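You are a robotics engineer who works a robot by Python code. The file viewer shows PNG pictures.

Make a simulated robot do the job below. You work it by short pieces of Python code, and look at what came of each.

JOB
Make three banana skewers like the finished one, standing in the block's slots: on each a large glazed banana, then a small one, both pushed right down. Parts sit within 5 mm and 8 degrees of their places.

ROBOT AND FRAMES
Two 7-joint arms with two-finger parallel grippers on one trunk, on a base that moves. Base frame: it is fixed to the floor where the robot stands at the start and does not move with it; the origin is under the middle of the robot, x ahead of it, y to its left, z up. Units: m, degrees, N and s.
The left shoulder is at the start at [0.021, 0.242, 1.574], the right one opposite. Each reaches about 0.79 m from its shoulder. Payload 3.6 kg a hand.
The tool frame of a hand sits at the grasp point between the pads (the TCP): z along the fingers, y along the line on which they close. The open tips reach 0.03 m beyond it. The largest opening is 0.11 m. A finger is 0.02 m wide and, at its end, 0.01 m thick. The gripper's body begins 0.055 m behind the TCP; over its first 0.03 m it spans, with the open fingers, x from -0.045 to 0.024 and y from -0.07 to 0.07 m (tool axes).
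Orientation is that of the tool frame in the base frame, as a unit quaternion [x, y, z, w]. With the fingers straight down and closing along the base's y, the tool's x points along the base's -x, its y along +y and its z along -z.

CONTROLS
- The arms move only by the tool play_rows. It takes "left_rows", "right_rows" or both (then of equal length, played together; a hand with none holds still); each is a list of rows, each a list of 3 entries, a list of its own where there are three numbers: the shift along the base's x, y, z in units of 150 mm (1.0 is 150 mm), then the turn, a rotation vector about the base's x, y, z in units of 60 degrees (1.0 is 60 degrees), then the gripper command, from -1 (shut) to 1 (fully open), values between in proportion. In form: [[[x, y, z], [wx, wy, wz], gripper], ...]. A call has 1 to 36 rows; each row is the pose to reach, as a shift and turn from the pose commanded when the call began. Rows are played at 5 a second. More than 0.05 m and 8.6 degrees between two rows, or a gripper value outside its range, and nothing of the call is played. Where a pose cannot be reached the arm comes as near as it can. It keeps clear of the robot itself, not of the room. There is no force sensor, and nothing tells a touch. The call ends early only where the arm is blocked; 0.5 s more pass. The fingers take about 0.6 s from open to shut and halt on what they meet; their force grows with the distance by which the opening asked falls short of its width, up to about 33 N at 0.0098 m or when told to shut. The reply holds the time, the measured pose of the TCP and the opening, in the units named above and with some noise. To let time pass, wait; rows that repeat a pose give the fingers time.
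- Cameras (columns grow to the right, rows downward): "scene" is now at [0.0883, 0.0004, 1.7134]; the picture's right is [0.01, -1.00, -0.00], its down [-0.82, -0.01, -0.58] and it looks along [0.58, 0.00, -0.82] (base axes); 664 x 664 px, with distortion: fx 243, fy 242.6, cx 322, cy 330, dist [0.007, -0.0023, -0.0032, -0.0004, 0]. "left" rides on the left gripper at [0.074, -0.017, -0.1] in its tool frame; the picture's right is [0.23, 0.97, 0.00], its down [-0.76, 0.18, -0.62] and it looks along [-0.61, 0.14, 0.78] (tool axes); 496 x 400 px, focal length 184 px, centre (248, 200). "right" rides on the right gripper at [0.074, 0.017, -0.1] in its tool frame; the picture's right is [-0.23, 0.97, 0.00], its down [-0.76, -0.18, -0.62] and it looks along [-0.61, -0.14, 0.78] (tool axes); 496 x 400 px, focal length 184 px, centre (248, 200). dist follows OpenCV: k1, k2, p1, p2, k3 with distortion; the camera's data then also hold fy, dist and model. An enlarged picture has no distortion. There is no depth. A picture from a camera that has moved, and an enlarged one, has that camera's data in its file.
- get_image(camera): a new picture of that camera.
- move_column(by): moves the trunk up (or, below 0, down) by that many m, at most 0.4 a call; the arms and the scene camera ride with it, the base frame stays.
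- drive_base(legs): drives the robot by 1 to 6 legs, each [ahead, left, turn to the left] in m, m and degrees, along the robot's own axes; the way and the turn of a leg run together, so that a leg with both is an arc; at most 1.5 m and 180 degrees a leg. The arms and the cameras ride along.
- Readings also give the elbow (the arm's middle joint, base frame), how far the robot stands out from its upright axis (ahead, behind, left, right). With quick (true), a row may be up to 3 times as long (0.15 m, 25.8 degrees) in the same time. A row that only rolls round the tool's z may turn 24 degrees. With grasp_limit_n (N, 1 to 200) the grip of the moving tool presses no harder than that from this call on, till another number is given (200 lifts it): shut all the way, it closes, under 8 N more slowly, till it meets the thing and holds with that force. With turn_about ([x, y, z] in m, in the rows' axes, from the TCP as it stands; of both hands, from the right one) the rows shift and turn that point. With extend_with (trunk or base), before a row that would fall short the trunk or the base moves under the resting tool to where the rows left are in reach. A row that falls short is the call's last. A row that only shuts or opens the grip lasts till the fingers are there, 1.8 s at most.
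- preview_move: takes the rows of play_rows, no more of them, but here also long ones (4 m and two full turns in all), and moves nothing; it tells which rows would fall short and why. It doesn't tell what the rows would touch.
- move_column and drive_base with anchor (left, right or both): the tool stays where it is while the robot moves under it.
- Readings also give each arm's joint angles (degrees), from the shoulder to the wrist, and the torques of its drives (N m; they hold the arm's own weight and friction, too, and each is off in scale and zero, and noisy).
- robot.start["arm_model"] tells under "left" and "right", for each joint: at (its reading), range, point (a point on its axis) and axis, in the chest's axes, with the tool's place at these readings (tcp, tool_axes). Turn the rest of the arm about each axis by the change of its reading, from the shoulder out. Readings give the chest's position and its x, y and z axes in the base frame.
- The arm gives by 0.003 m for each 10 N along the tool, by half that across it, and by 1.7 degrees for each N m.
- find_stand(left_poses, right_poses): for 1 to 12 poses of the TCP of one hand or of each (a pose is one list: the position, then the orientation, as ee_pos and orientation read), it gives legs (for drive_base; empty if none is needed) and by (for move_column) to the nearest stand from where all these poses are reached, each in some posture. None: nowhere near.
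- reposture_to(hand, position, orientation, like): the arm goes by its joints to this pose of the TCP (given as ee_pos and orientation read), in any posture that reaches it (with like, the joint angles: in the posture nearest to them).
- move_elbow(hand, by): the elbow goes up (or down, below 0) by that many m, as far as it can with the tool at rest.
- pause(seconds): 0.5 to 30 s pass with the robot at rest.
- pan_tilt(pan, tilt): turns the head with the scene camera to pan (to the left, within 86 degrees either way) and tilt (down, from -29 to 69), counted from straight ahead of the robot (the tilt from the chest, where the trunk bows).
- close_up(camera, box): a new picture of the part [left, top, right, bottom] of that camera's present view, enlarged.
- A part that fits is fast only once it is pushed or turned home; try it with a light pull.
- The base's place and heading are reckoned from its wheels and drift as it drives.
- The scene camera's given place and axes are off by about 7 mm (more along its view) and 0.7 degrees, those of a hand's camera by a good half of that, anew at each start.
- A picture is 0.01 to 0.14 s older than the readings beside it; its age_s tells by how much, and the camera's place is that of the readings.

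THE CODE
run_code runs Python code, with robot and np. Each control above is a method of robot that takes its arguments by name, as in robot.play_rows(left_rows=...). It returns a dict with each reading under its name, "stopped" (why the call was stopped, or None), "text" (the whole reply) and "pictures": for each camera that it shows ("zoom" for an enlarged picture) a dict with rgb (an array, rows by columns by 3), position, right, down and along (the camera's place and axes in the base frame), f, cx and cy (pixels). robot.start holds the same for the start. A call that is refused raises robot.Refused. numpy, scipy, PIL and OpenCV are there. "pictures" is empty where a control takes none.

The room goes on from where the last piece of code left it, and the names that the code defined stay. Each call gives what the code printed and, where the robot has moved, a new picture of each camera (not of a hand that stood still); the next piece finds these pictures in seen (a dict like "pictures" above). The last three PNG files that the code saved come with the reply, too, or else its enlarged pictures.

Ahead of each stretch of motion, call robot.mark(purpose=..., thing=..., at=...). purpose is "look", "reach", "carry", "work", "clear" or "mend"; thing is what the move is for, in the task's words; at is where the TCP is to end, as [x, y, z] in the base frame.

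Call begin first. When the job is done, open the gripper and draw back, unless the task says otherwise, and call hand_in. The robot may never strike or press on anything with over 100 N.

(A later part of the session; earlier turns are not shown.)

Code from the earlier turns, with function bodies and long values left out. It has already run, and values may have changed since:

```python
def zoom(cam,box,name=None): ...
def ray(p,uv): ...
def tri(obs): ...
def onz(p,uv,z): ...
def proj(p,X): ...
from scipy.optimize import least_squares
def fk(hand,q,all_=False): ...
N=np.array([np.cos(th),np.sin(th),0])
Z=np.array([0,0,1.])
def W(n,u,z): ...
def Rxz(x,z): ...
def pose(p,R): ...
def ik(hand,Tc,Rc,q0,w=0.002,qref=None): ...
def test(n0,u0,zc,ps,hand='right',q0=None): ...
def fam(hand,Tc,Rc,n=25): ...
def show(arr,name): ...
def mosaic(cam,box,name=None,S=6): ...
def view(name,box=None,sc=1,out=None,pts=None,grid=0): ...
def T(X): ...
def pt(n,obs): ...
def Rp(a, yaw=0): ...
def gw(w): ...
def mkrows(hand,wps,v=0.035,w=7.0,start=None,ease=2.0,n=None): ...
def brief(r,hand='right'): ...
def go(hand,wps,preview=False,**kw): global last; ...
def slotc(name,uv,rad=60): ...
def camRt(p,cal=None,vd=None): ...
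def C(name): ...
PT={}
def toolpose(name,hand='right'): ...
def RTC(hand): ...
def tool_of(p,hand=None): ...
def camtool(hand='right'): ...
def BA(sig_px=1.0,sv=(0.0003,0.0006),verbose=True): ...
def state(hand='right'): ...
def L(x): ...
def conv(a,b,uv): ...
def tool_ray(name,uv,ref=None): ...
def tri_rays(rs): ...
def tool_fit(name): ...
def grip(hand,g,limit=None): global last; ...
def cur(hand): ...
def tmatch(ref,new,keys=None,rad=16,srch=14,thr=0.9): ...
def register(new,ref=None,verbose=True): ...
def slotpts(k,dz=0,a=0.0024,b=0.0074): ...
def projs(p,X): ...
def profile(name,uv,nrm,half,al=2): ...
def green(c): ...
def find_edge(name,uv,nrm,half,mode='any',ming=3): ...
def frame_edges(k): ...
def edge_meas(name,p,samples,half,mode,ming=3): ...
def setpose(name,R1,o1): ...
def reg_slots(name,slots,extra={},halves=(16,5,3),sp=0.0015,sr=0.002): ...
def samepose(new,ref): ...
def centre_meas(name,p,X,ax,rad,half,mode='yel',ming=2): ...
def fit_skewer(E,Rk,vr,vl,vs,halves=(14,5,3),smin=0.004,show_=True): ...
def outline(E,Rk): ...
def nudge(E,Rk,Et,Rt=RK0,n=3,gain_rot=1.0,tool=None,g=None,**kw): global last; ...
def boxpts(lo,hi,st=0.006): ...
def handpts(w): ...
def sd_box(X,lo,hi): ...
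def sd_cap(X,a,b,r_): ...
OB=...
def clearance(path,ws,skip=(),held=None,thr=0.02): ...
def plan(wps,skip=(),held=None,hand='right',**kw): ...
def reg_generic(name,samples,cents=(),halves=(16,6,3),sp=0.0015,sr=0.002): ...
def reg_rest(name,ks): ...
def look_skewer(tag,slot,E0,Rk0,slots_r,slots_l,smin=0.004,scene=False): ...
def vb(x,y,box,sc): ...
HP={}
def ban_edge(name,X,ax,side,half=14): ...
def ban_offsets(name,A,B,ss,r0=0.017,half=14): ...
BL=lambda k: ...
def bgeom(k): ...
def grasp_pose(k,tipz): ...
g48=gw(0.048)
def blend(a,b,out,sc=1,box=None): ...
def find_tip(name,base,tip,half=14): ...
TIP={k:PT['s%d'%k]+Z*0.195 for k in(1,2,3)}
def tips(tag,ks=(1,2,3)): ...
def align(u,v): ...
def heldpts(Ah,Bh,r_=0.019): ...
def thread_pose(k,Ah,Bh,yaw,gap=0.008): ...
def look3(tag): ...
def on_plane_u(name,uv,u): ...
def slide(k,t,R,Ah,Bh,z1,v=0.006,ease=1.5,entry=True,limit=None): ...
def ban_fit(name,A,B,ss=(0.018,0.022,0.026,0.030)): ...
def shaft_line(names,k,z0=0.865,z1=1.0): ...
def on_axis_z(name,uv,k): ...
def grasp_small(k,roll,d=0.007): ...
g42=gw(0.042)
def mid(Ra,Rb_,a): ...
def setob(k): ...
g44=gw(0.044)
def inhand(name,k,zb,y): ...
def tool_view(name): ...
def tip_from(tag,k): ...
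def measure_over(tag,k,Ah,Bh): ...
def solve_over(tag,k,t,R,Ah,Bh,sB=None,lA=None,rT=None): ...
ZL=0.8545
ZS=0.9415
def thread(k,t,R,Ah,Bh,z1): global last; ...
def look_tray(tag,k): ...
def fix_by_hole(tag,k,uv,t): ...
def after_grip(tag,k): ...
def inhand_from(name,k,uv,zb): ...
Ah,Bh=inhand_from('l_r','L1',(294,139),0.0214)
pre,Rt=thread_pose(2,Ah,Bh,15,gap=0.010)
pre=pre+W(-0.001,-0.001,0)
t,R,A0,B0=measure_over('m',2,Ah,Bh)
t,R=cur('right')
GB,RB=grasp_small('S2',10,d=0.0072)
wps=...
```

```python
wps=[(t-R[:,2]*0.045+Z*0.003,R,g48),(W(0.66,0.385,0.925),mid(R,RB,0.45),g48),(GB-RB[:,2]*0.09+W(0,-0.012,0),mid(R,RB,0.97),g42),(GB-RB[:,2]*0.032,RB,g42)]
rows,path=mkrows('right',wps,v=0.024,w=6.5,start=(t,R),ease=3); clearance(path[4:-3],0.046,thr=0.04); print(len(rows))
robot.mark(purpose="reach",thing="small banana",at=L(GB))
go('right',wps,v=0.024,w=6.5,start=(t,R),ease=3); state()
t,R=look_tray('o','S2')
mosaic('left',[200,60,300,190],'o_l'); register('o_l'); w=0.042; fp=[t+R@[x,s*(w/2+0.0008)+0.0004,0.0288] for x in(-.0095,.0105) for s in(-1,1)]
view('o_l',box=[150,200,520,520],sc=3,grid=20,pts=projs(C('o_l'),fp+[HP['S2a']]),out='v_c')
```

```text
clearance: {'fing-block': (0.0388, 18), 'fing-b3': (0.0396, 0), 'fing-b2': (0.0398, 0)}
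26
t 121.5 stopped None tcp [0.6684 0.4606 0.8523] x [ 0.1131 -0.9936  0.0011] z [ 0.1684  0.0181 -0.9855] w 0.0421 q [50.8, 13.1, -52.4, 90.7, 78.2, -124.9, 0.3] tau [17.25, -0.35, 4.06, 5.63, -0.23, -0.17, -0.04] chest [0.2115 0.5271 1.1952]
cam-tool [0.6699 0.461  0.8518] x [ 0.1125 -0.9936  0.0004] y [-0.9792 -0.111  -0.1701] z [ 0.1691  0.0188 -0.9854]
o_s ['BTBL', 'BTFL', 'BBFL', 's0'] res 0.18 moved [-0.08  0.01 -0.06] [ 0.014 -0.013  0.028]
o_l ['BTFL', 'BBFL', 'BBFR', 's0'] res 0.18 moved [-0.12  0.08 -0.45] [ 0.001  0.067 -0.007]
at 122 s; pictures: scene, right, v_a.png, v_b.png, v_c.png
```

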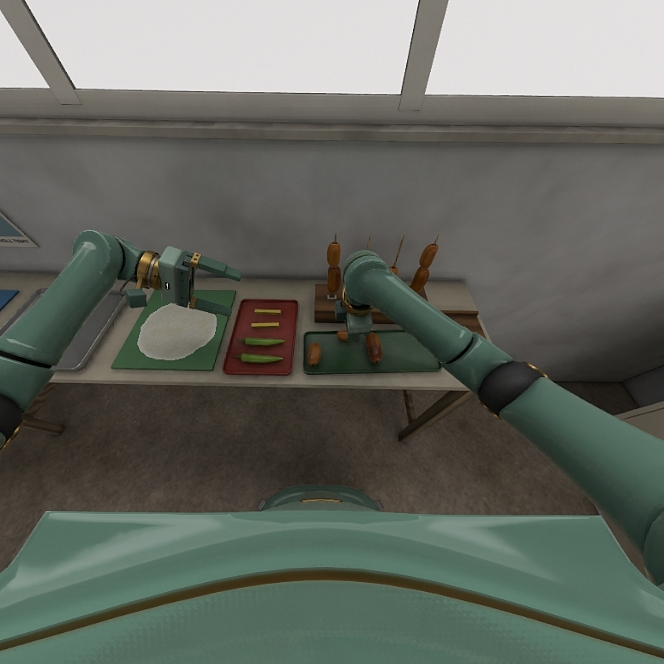

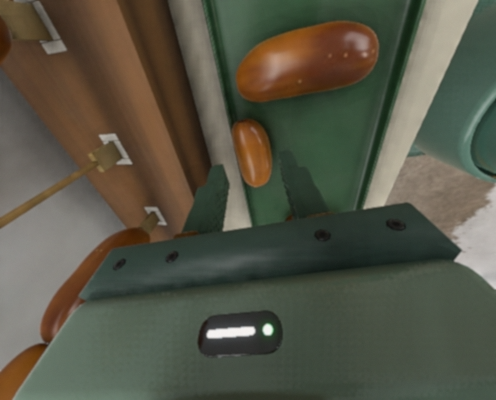

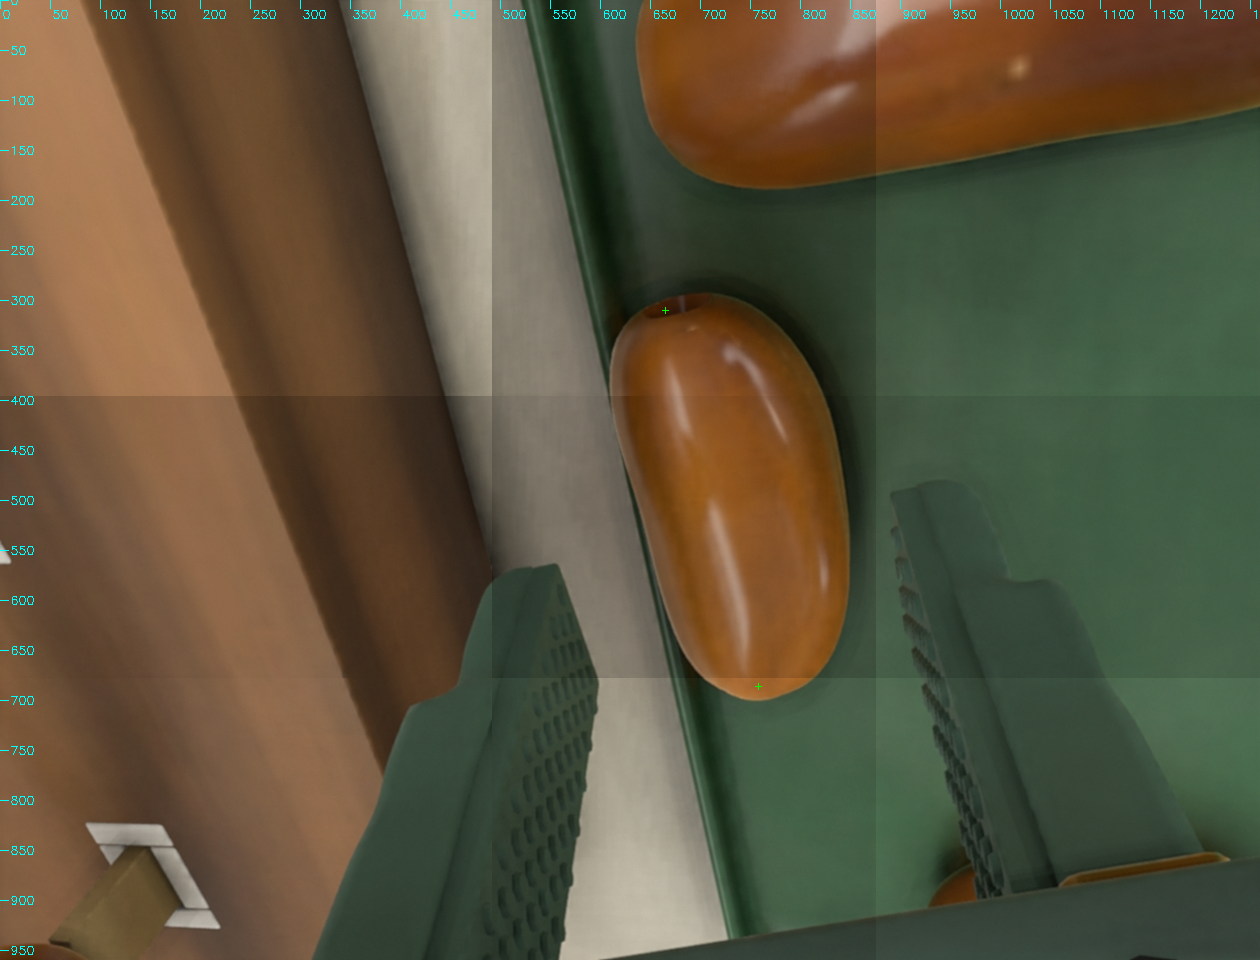

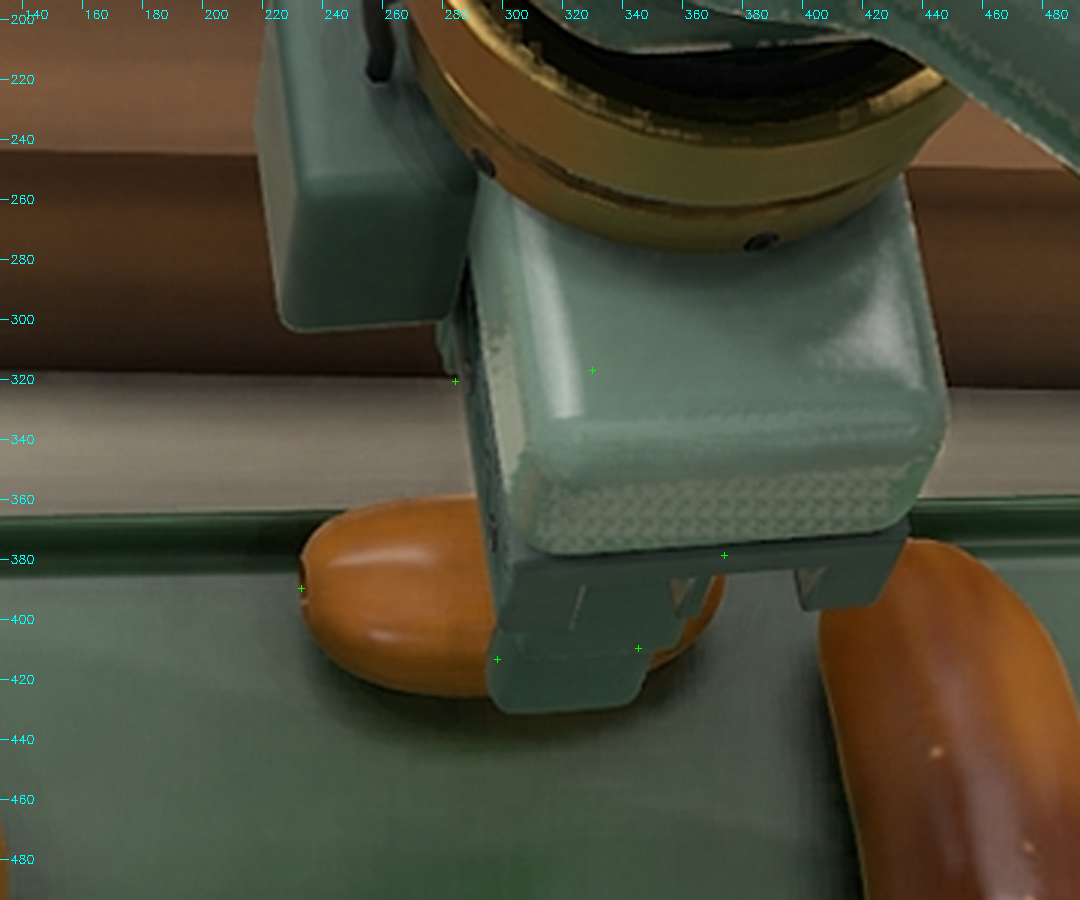

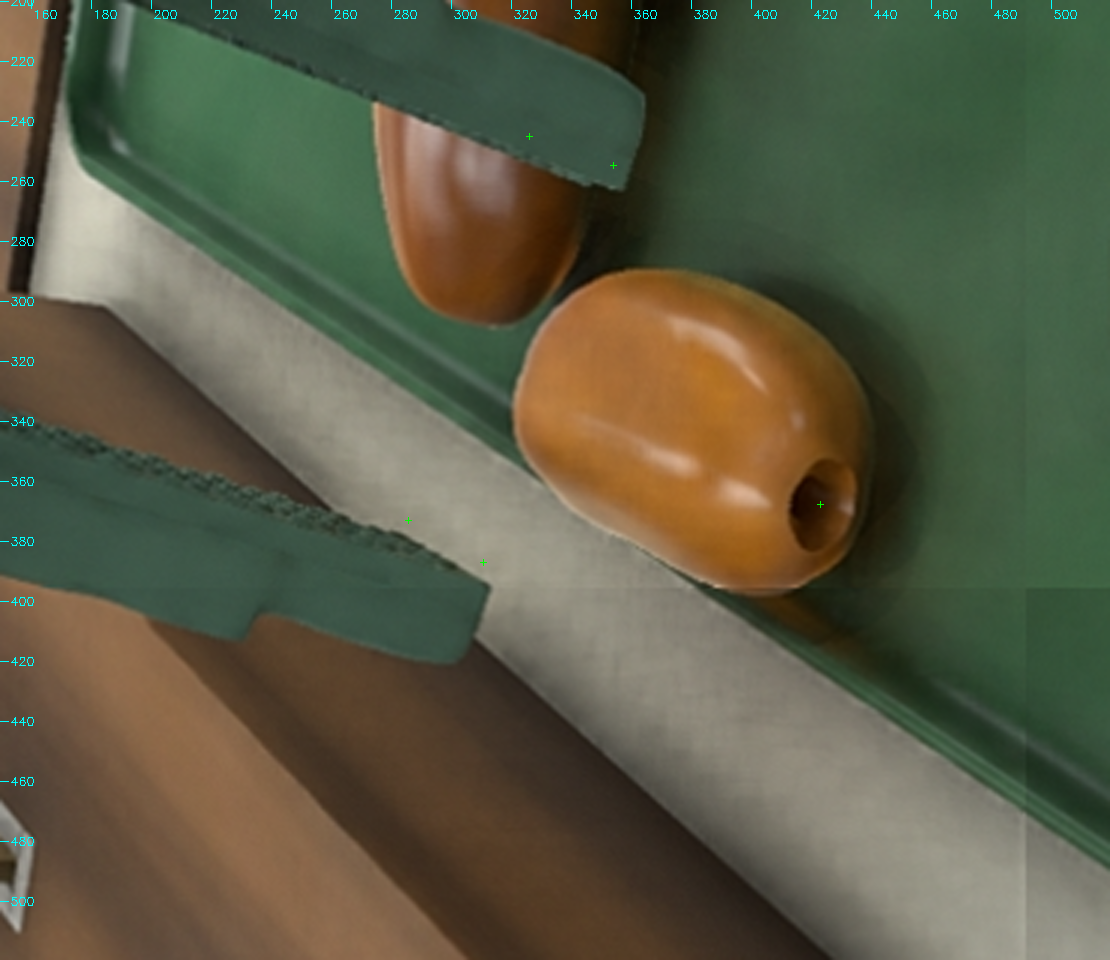

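```python
def fix_multi(tag,k,t,R,hole,lpts=(),spts=()):
    tc,_=tool_of(tag+'_r'); cr=C(tag+'_r')
    def f(d):
        out=[d/0.003,(proj(cr,HP[k+'b']+tc-t-d)-hole)/4.0]
        for loc,uv in lpts: out.append((proj(C(tag+'_l'),t+d+R@loc)-uv)/1.5)
        for loc,uv in spts: out.append((proj(C(tag+'_s'),t+d+R@loc)-uv)/1.5)
        return np.concatenate(out)
    s=least_squares(f,np.zeros(3),x_scale=1e-3); print('correction mm',T(s.x)*1e3,np.round(s.fun[3:],1)); return t+s.x
t=fix_multi('o','S2',t,R,(676,306),lpts=[(np.array([-.0095,0.0222,0.0288]),(357.5,262.7)),(np.array([-.0095,-0.0214,0.0288]),(312.5,394.5))]); print(T(t))
go('right',[(GB,RB,g42)],v=0.010,ease=1.5,start=(t,R)); t,R=cur('right')
mosaic('right',[165,90,315,240],'p_r'); view('p_r',grid=50,out='v_a')
mosaic('left',[200,60,300,190],'p_l'); register('p_l'); fp=[GB+RB@[x,s*(w/2+0.0008)+0.0004,0.0288] for x in(-.0095,) for s in(-1,1)]
view('p_l',box=[250,220,520,480],sc=4,grid=20,pts=projs(C('p_l'),fp+[HP['S2a']]),out='v_c')
```

```text
correction mm [ 2.07    0.8766 -1.2661] [ 0.3 -0.1 -0.5 -0.1  0.6 -0.3]
[0.6712 0.4617 0.8508]
t 123.0 stopped None tcp [0.6739 0.462  0.8202] x [ 0.1165 -0.9932 -0.0054] z [ 0.1751  0.0258 -0.9842] w 0.0421 q [48.8, 12.8, -53.2, 86.7, 71.4, -116.5, -6.1] tau [15.54, -0.31, 3.95, 6.32, -0.07, -0.17, -0.03] chest [0.2115 0.5271 1.1952]
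p_l ['BTFL', 'BBFL', 's0'] res 0.12 moved [-0.    0.05 -0.21] [ 0.03   0.093 -0.005]
at 123 s; pictures: scene, right, v_a.png, v_c.png
```

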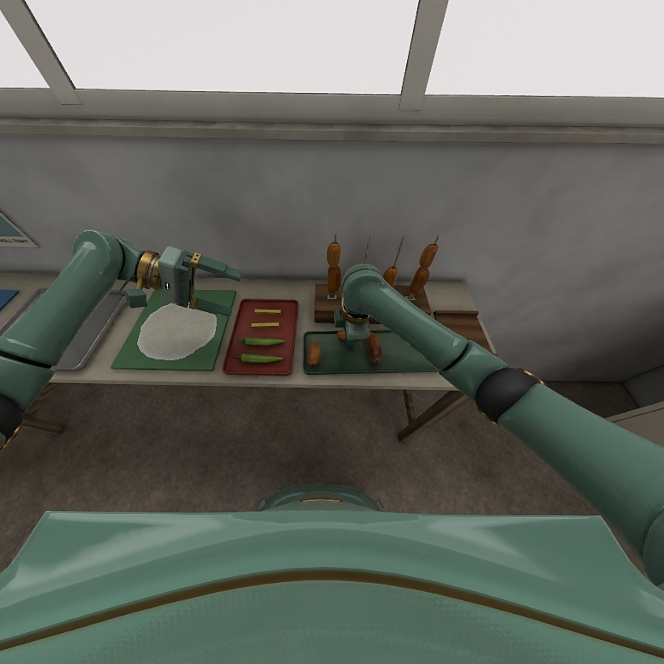

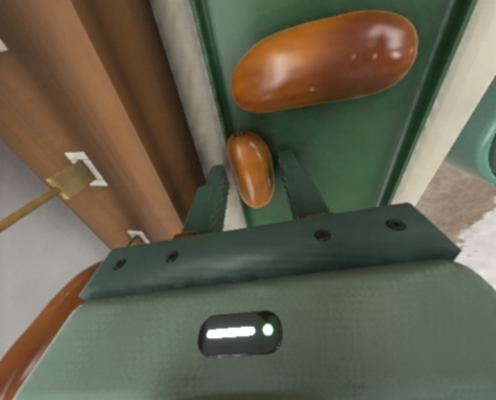

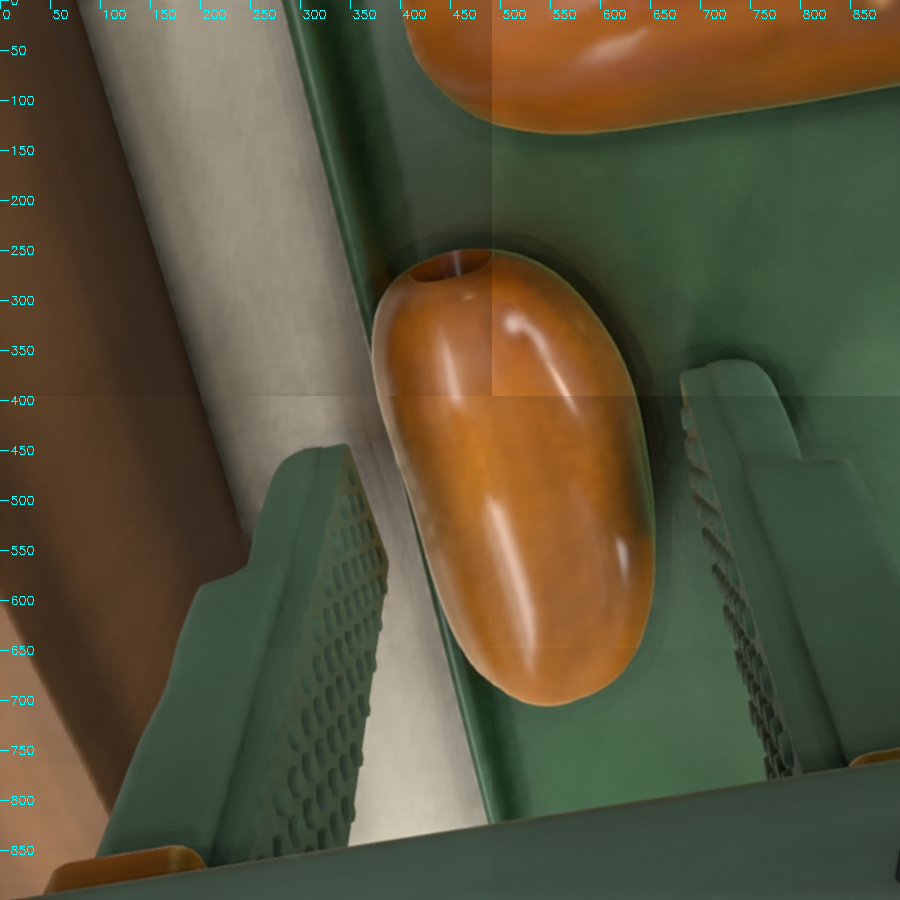

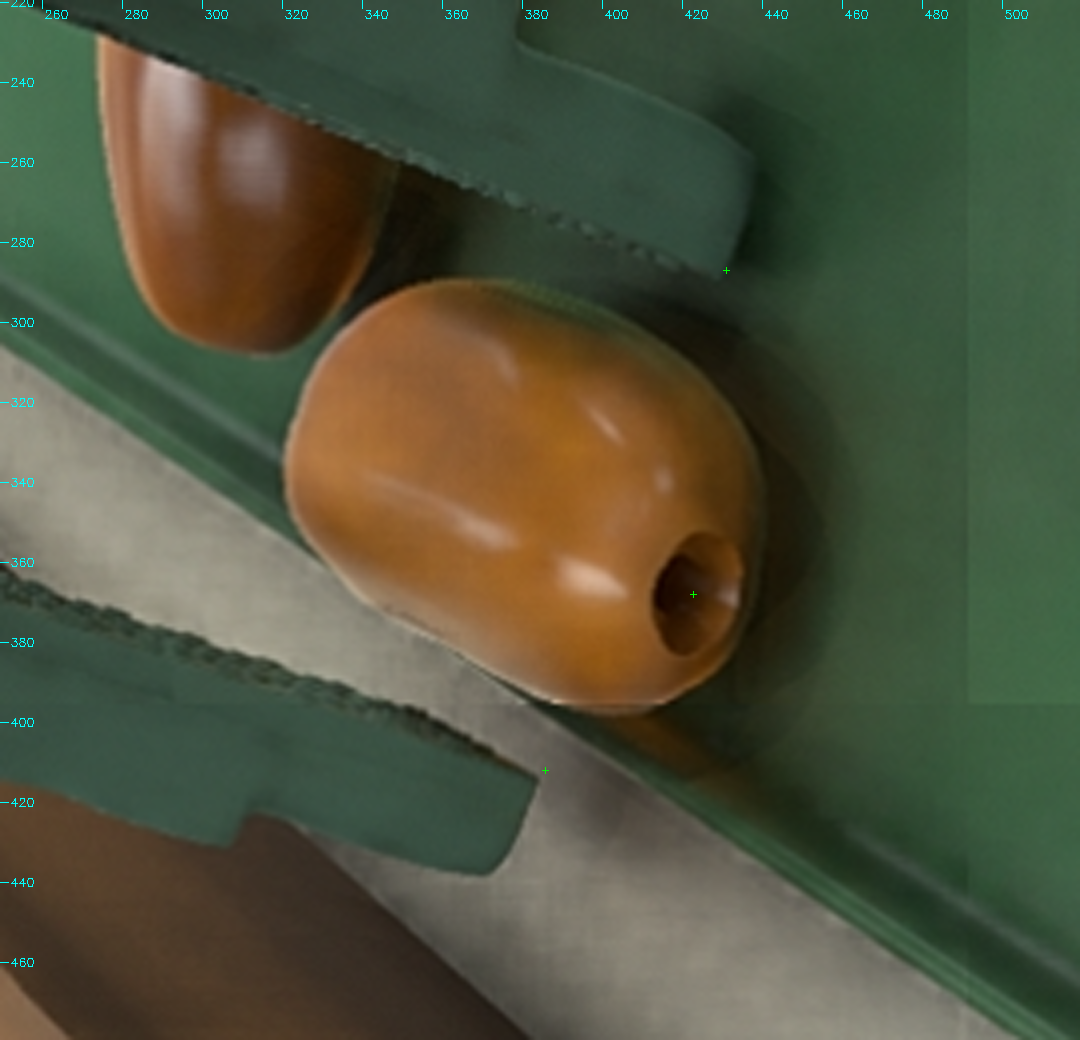

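```python
grip('right',-1,limit=8)
t,R,Ah,Bh=after_grip('q','S2')
mosaic('left',[200,60,300,190],'q_l'); register('q_l'); view('q_l',box=[250,220,520,480],sc=4,grid=20,pts=projs(C('q_l'),[HP['S2a']]),out='v_a')
```

```text
t 124.1 stopped None tcp [0.6737 0.4621 0.8205] x [ 0.1164 -0.9932 -0.005 ] z [ 0.1724  0.0251 -0.9847] w 0.0296 q [48.9, 12.7, -53.2, 86.6, 71.6, -116.7, -6.0] tau [15.94, 0.2, 3.96, 6.51, -0.26, -0.09, -0.07] chest [0.2114 0.5271 1.1952]
[0.6739 0.4618 0.8197] [-0.0315 -0.0032  0.023 ] [ 0.0317 -0.0033  0.0227]
q_l ['BTFL', 'BBFL', 's0'] res 0.19 moved [-0.15  0.04 -0.26] [0.023 0.074 0.038]
at 124 s; pictures: scene, right, v_c.png, v_a.png
```

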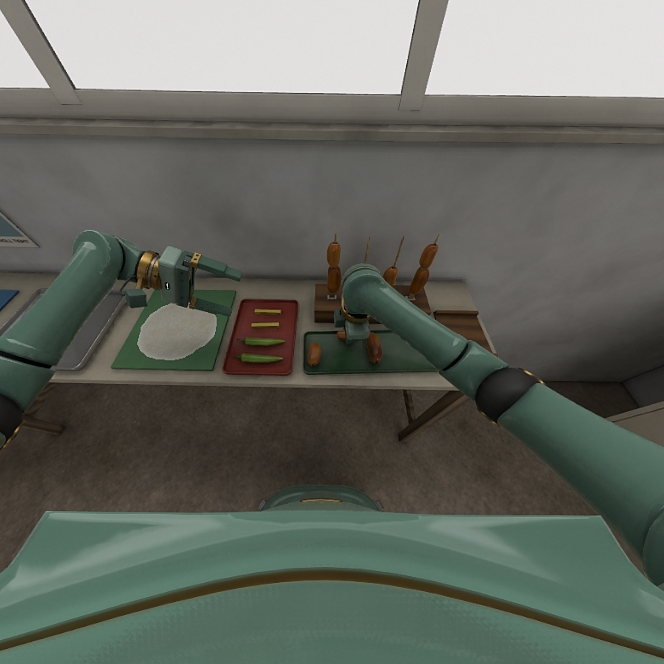

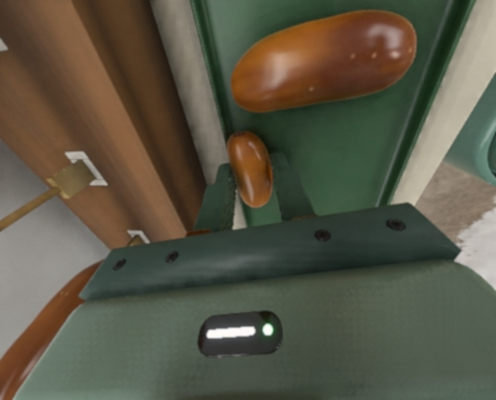

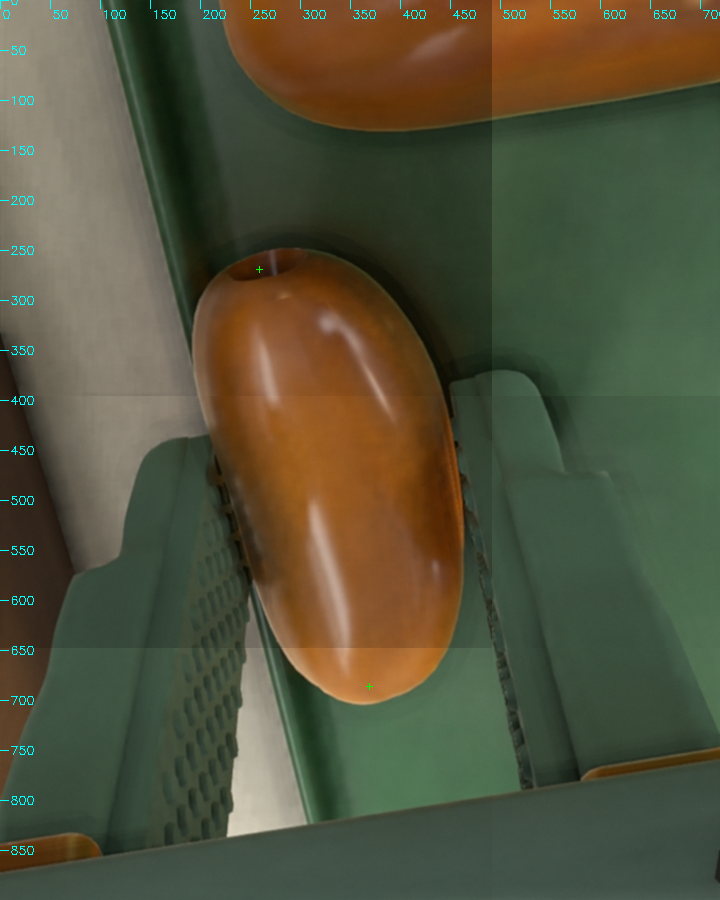

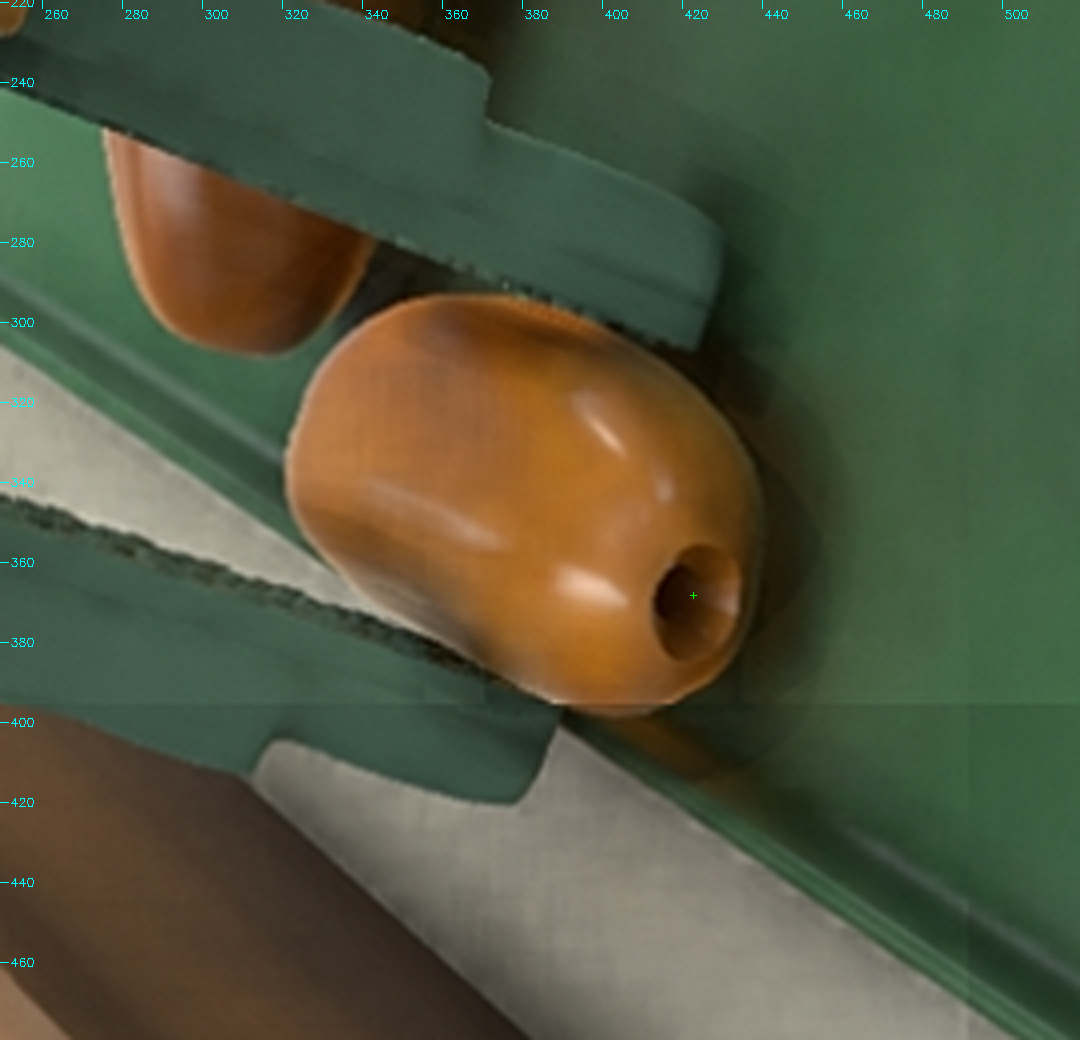

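```python
Ah,Bh=inhand_from('q_r','S2',(267,265),0.0228); Ah[1]-=0.0004
tips('r',ks=(2,))
pre,Rt=thread_pose(2,Ah,Bh,15,gap=0.009); pre=pre+W(-0.0005,-0.0003,0); del OB['S2']
wps=[(t-R[:,2]*0.055,mid(R,Rt,0.02),-1),(W(0.665,0.415,0.99),mid(R,Rt,0.5),-1),(W(0.715,0.362,1.085),mid(R,Rt,0.95),-1),(pre+Z*0.011,Rt,-1),(pre,Rt,-1)]
rows,path=mkrows('right',wps,v=0.03,w=6.5,start=(t,R),ease=3); clearance(path[3:-4],0.03,held=heldpts(Ah,Bh),thr=0.04)
plan(wps,held=heldpts(Ah,Bh),v=0.03,w=6.5,start=(t,R),ease=3)
assert abs(T(TIP[2]-PT['s2'])[0])<0.007 and abs(T(TIP[2]-PT['s2'])[1])<0.005
robot.mark(purpose="carry",thing="small banana",at=L(pre))
go('right',wps,v=0.03,w=6.5,start=(t,R),ease=3)
t,R,A0,B0=measure_over('s',2,Ah,Bh); ban_fit('s_l',A0,B0,ss=(0.015,0.018,0.021,0.024))
```

```text
in hand [-0.0306 -0.0022  0.0228] [ 0.0319 -0.0022  0.0228]
tip 2 [0.7759 0.3647 1.0298] [0.0006, 0.0006] lean mm [ -3.3679   1.2943 195.3435]
clearance: {}
clearance: {'fing-table': (0.0116, 0), 'fing-tray': (0.0091, 0), 'fing-rimF': (0.0074, 0), 'held-table': (0.0038, 0), 'held-L2': (0.0113, 0), 'held-sk2': (0.0077, 23), 'held-tray': (0.0013, 0), 'held-rimF': (0.0021, 0)}
24 rows: every row is in reach
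t 129.3 stopped None tcp [0.7538 0.3573 1.0694] x [-0.0161  0.0125  0.9998] z [0.9664 0.2567 0.0123] w 0.0293 q [84.0, 52.7, -97.6, 118.5, -8.8, -64.5, -57.9] tau [14.97, 1.5, 7.28, 1.66, -0.71, -0.78, -0.1] chest [0.2126 0.5259 1.1941]
tip 2 [0.7746 0.3663 1.0287] [0.0017, 0.0017]
by readings: lower mouth - tip [ 0.8487 -1.6659 10.1665]
s_l mid lo [-1.54 -1.64 -1.66 -1.63] hi [-1.78 -2.02 -2.24   nan] w [26.6 25.8 24.4 22.2 26.  25.  23.7  nan] tilt [-0.46 -0.6  -0.8    nan] side [-0.9215 -0.3882 -0.0107]
at 129 s; pictures: scene, right, v_a.png, v_b.png, v_c.png
```

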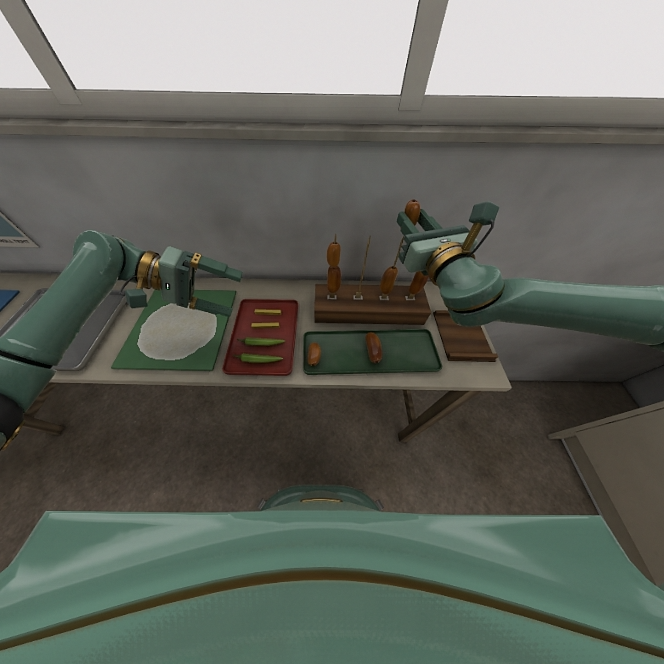

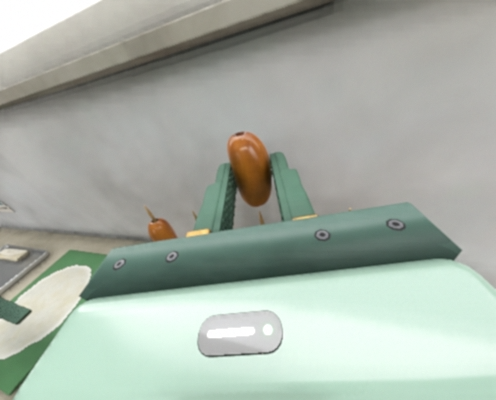

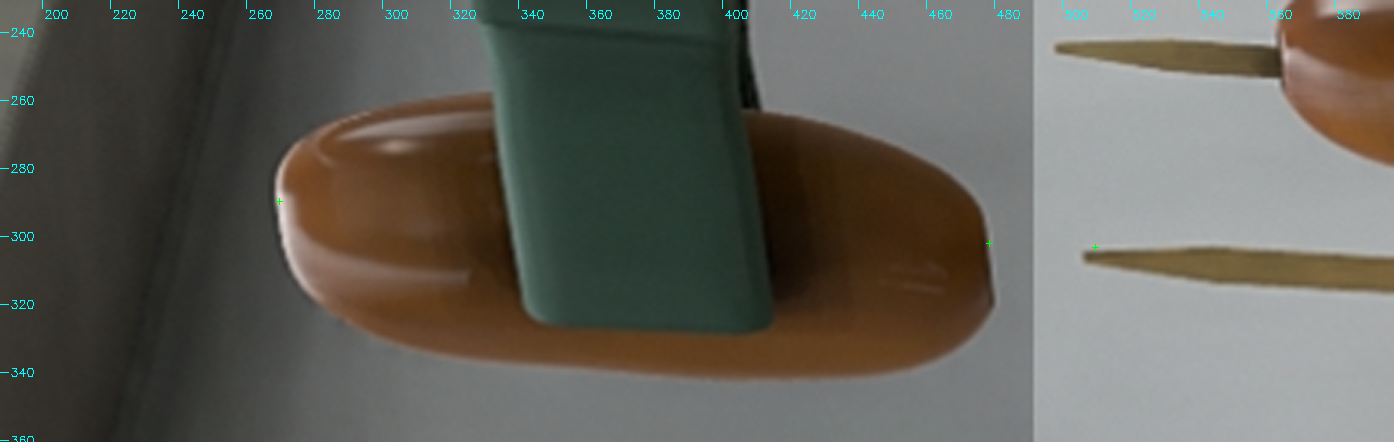

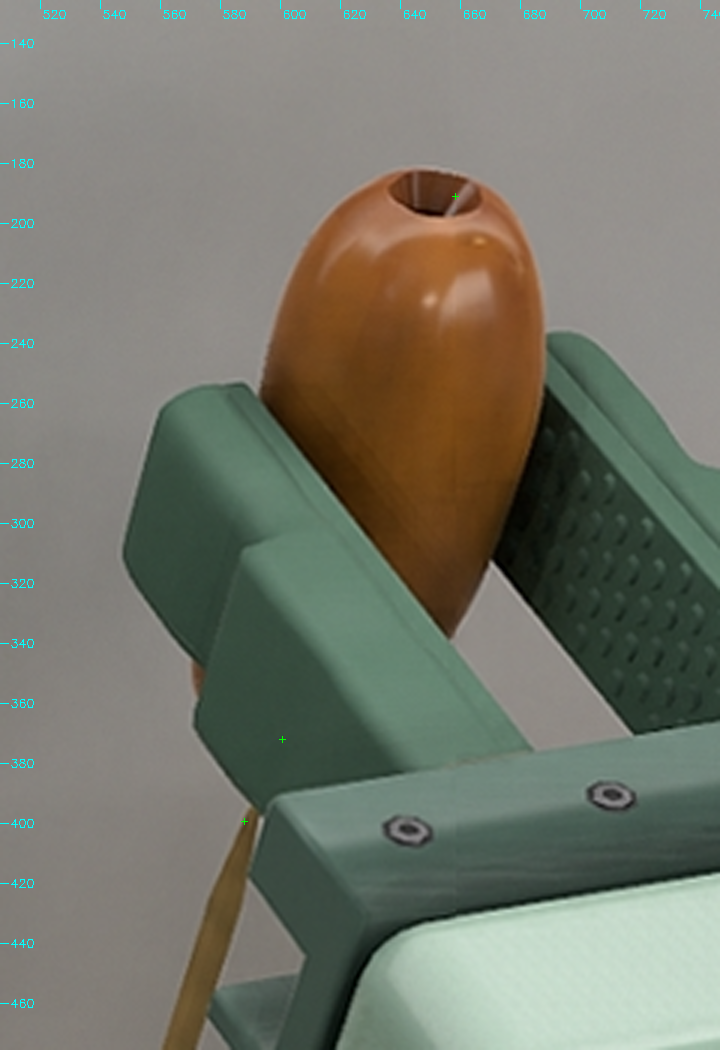

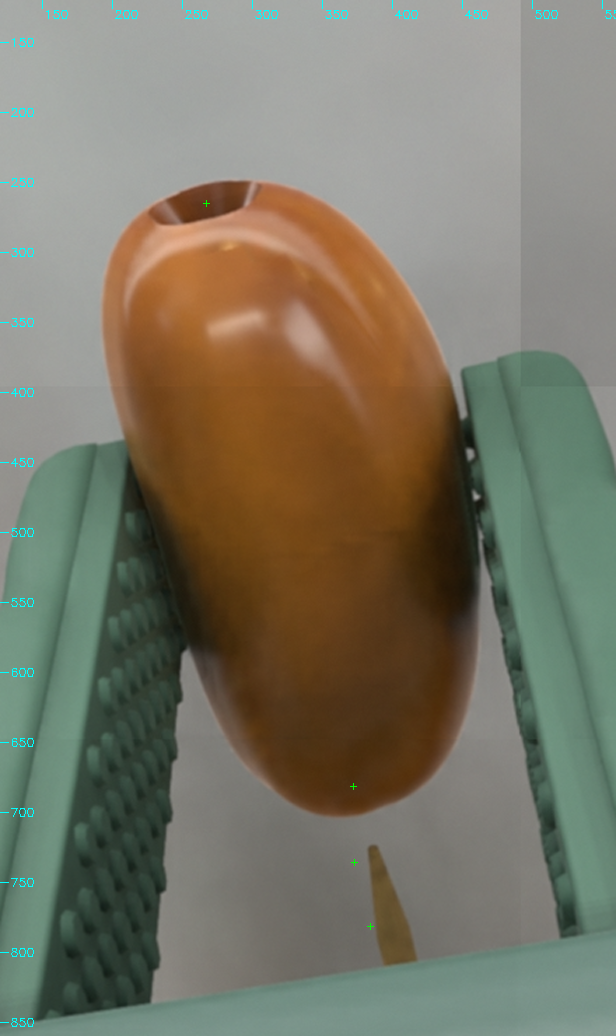

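```python
TIP[2]=W(0.7759,0.3647,1.0298); print(proj(C('s_l'),TIP[2]),proj(C('s_s'),TIP[2]))
X,e=tri([(C('s_l'),(506,306)),(C('s_s'),(592,392))]); print(T(X),e)
o,d=ray(C('s_l'),(506,306)); TIP[2]=o+d*((TIP[2]-o)@d); print(T(TIP[2]))
t=solve_over('s',2,t,R,Ah,Bh,sB=(651.5,190.3),lA=(478.5,307),rT=(386,724))
robot.mark(purpose="work",thing="small banana down the skewer",at=L(np.r_[PT['s2'][:2],ZS]-R@Ah))
thread(2,t,R,Ah,Bh,ZS-0.0015)
look3('t'); view('t_l',box=[450,130,1200,600],sc=1.7,grid=50,out='v_a'); view('t_r',grid=50,out='v_b')
```

```text
[506.3648 304.8971] [592.7485 394.4943]
[0.7764 0.3649 1.0302] [0.0002, 0.0002]
[0.7763 0.3649 1.03  ]
hand correction mm [ 1.0984  1.3343 -0.1269] res [ 0.8 -0.3  0.8 -0.3  0.9  0.6] lower mouth - tip [0.2755 1.1046 8.7597]
t 132.4 stopped None tcp [0.7568 0.3551 0.9741] x [-0.0013  0.004   1.    ] z [0.9654 0.2607 0.0003] w 0.0294 q [73.1, 48.1, -100.1, 107.2, -25.0, -63.8, -46.3] tau [12.7, 2.36, 5.09, 1.7, -0.25, -0.35, -0.16] chest [0.2122 0.526  1.1938]
wanted [0.7579 0.3552 0.9706]
at 132 s; pictures: scene, right, v_a.png, v_b.png
```

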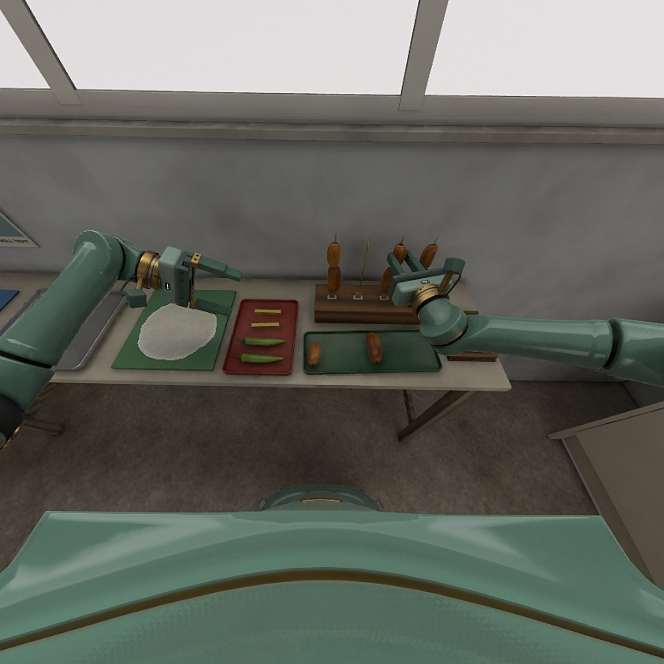

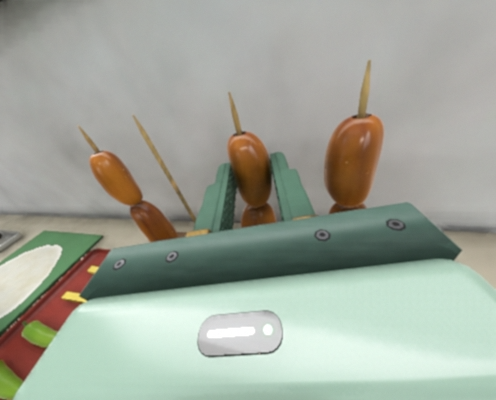

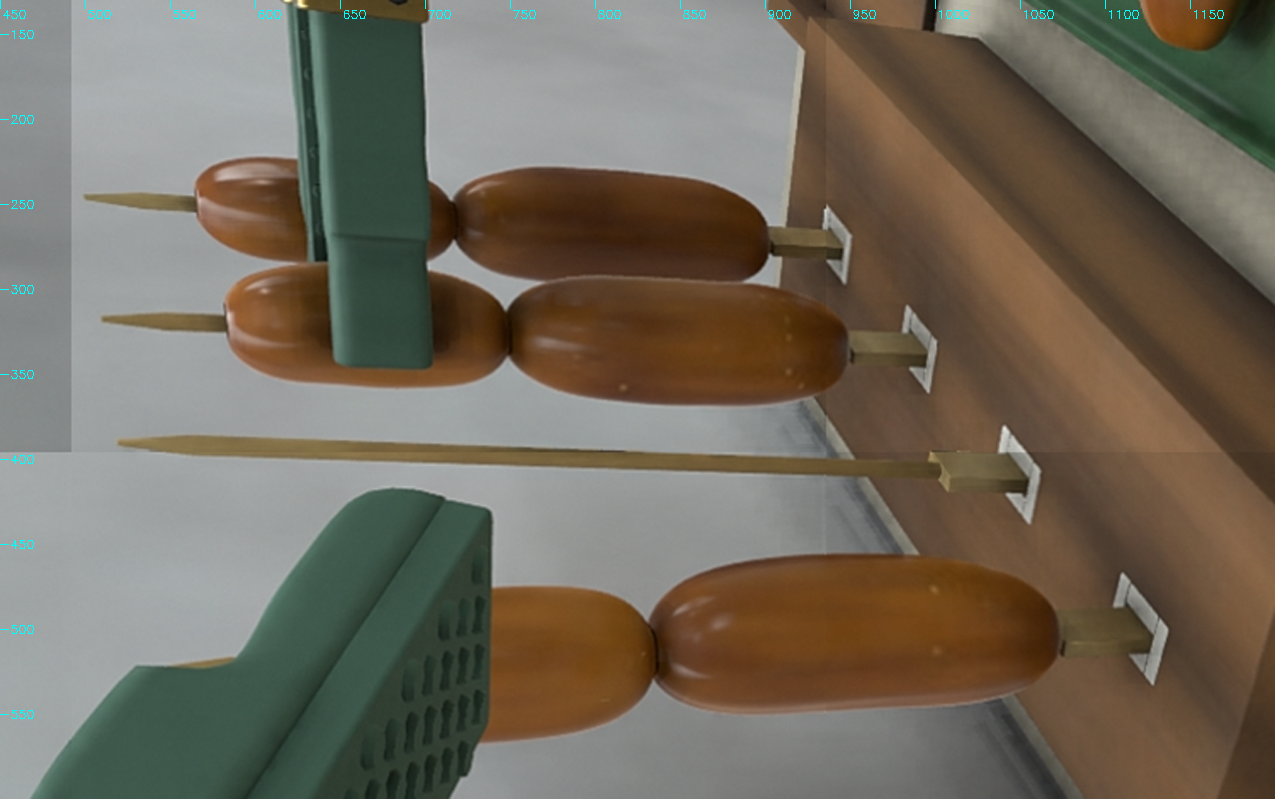

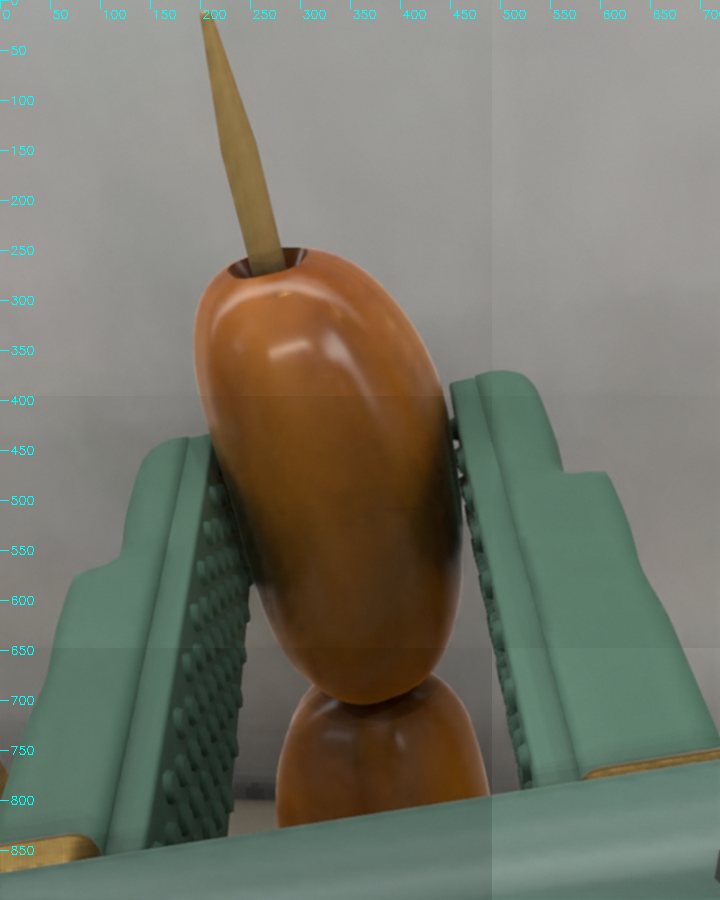

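```python
OB['b2']=('c',(0.7793,0.3634,0.87),(0.7793,0.3634,0.99),0.019)
t,R=cur('right'); robot.mark(purpose="clear",thing="small banana",at=L(t-R[:,2]*0.04))
grip('right',g44); t,R=cur('right')
GB,RB=grasp_pose('L2',0.7875); GB=GB-RB[:,0]*0.003; print(T(GB)); clearance([(GB,RB)],0.048,thr=0.03)
wps=[(t-R[:,2]*0.045,R,g44),(W(0.645,0.37,0.945),mid(R,RB,0.5),g48),(GB+Z*0.085-N*0.008,mid(R,RB,0.95),g48),(GB+Z*0.038,RB,g48)]
rows,path=mkrows('right',wps,v=0.024,w=6,start=(t,R),ease=3); clearance(path[4:],0.048,thr=0.04); plan(wps,v=0.024,w=6,start=(t,R),ease=3);
```

```text
t 133.1 stopped None tcp [0.7562 0.3543 0.9699] x [-0.0009  0.0027  1.    ] z [0.9658 0.2593 0.0002] w 0.0446 q [72.8, 48.1, -100.1, 107.0, -25.4, -63.8, -46.0] tau [14.53, 2.35, 6.89, 2.5, -0.66, -0.83, -0.08] chest [0.2126 0.5259 1.1937]
[0.6377 0.3992 0.8163]
clearance: {'fing-table': (0.0073, 0), 'fing-L2': (0.0064, 0), 'fing-tray': (0.0048, 0), 'body-b2': (0.0153, 0)}
clearance: {'fing-L2': (0.0189, 17), 'fing-b3': (0.0371, 0), 'body-sk1': (0.0387, 17), 'body-sk2': (0.031, 17), 'body-b2': (0.0153, 17)}
clearance: {'fing-L2': (0.0189, 21), 'fing-sk2': (0.0144, 0), 'fing-b3': (0.0094, 0), 'fing-b2': (-0.0015, 0), 'body-b2': (0.0153, 21)}
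22 rows: every row is in reach
at 133 s; pictures: scene, right
```

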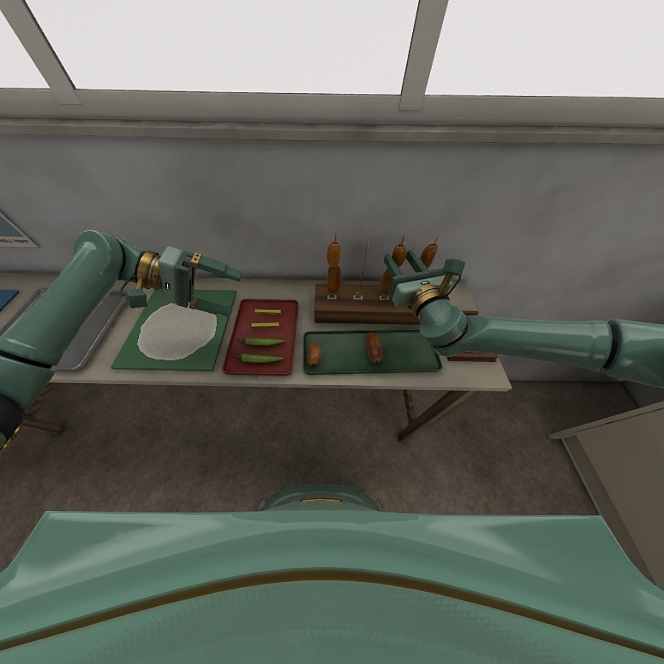

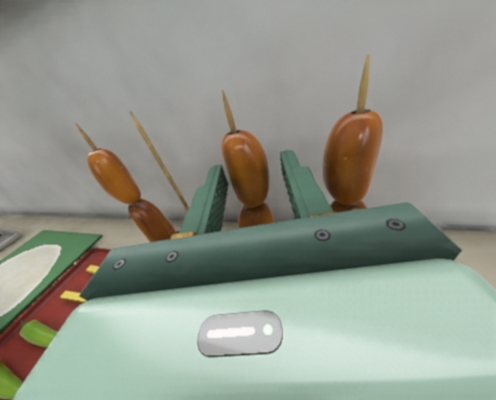

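```python
robot.mark(purpose="reach",thing="large banana",at=L(GB))
go('right',wps,v=0.024,w=6,start=(t,R),ease=3); state()
t,R=look_tray('u','L2')
mosaic('left',[120,40,300,190],'u_l'); register('u_l'); w=0.048; fp=[t+R@[x,s*(w/2+0.0008)+0.0004,0.0288] for x in(-.0095,.0105) for s in(-1,1)]
view('u_l',grid=50,pts=projs(C('u_l'),fp),out='v_c')
```

```text
t 138.0 stopped None tcp [0.636  0.3993 0.8539] x [ 0.9951  0.0989 -0.0003] z [-0.0005  0.0019 -1.    ] w 0.048 q [87.3, 31.0, -102.4, 97.0, 103.7, -87.4, -90.8] tau [17.75, 0.74, 6.74, 0.42, -0.22, 0.02, -0.12] chest [0.2127 0.526  1.1938]
cam-tool [0.6359 0.3984 0.8553] x [0.9951 0.0992 0.0002] y [ 0.0992 -0.9951 -0.0015] z [ 0.0001  0.0015 -1.    ]
u_s ['BTBL', 'BTFL', 'BTFR', 'BBFL', 'BBFR', 'rl_far', 'rl_near'] res 0.27 moved [-0.15  0.18 -0.06] [ 0.038  0.005 -0.007]
u_l ['BTFL', 'BBFL', 'BBFR', 's0'] res 0.13 moved [-0.11 -0.08 -0.16] [0.013 0.111 0.01 ]
at 138 s; pictures: scene, right, v_a.png, v_b.png, v_c.png
```

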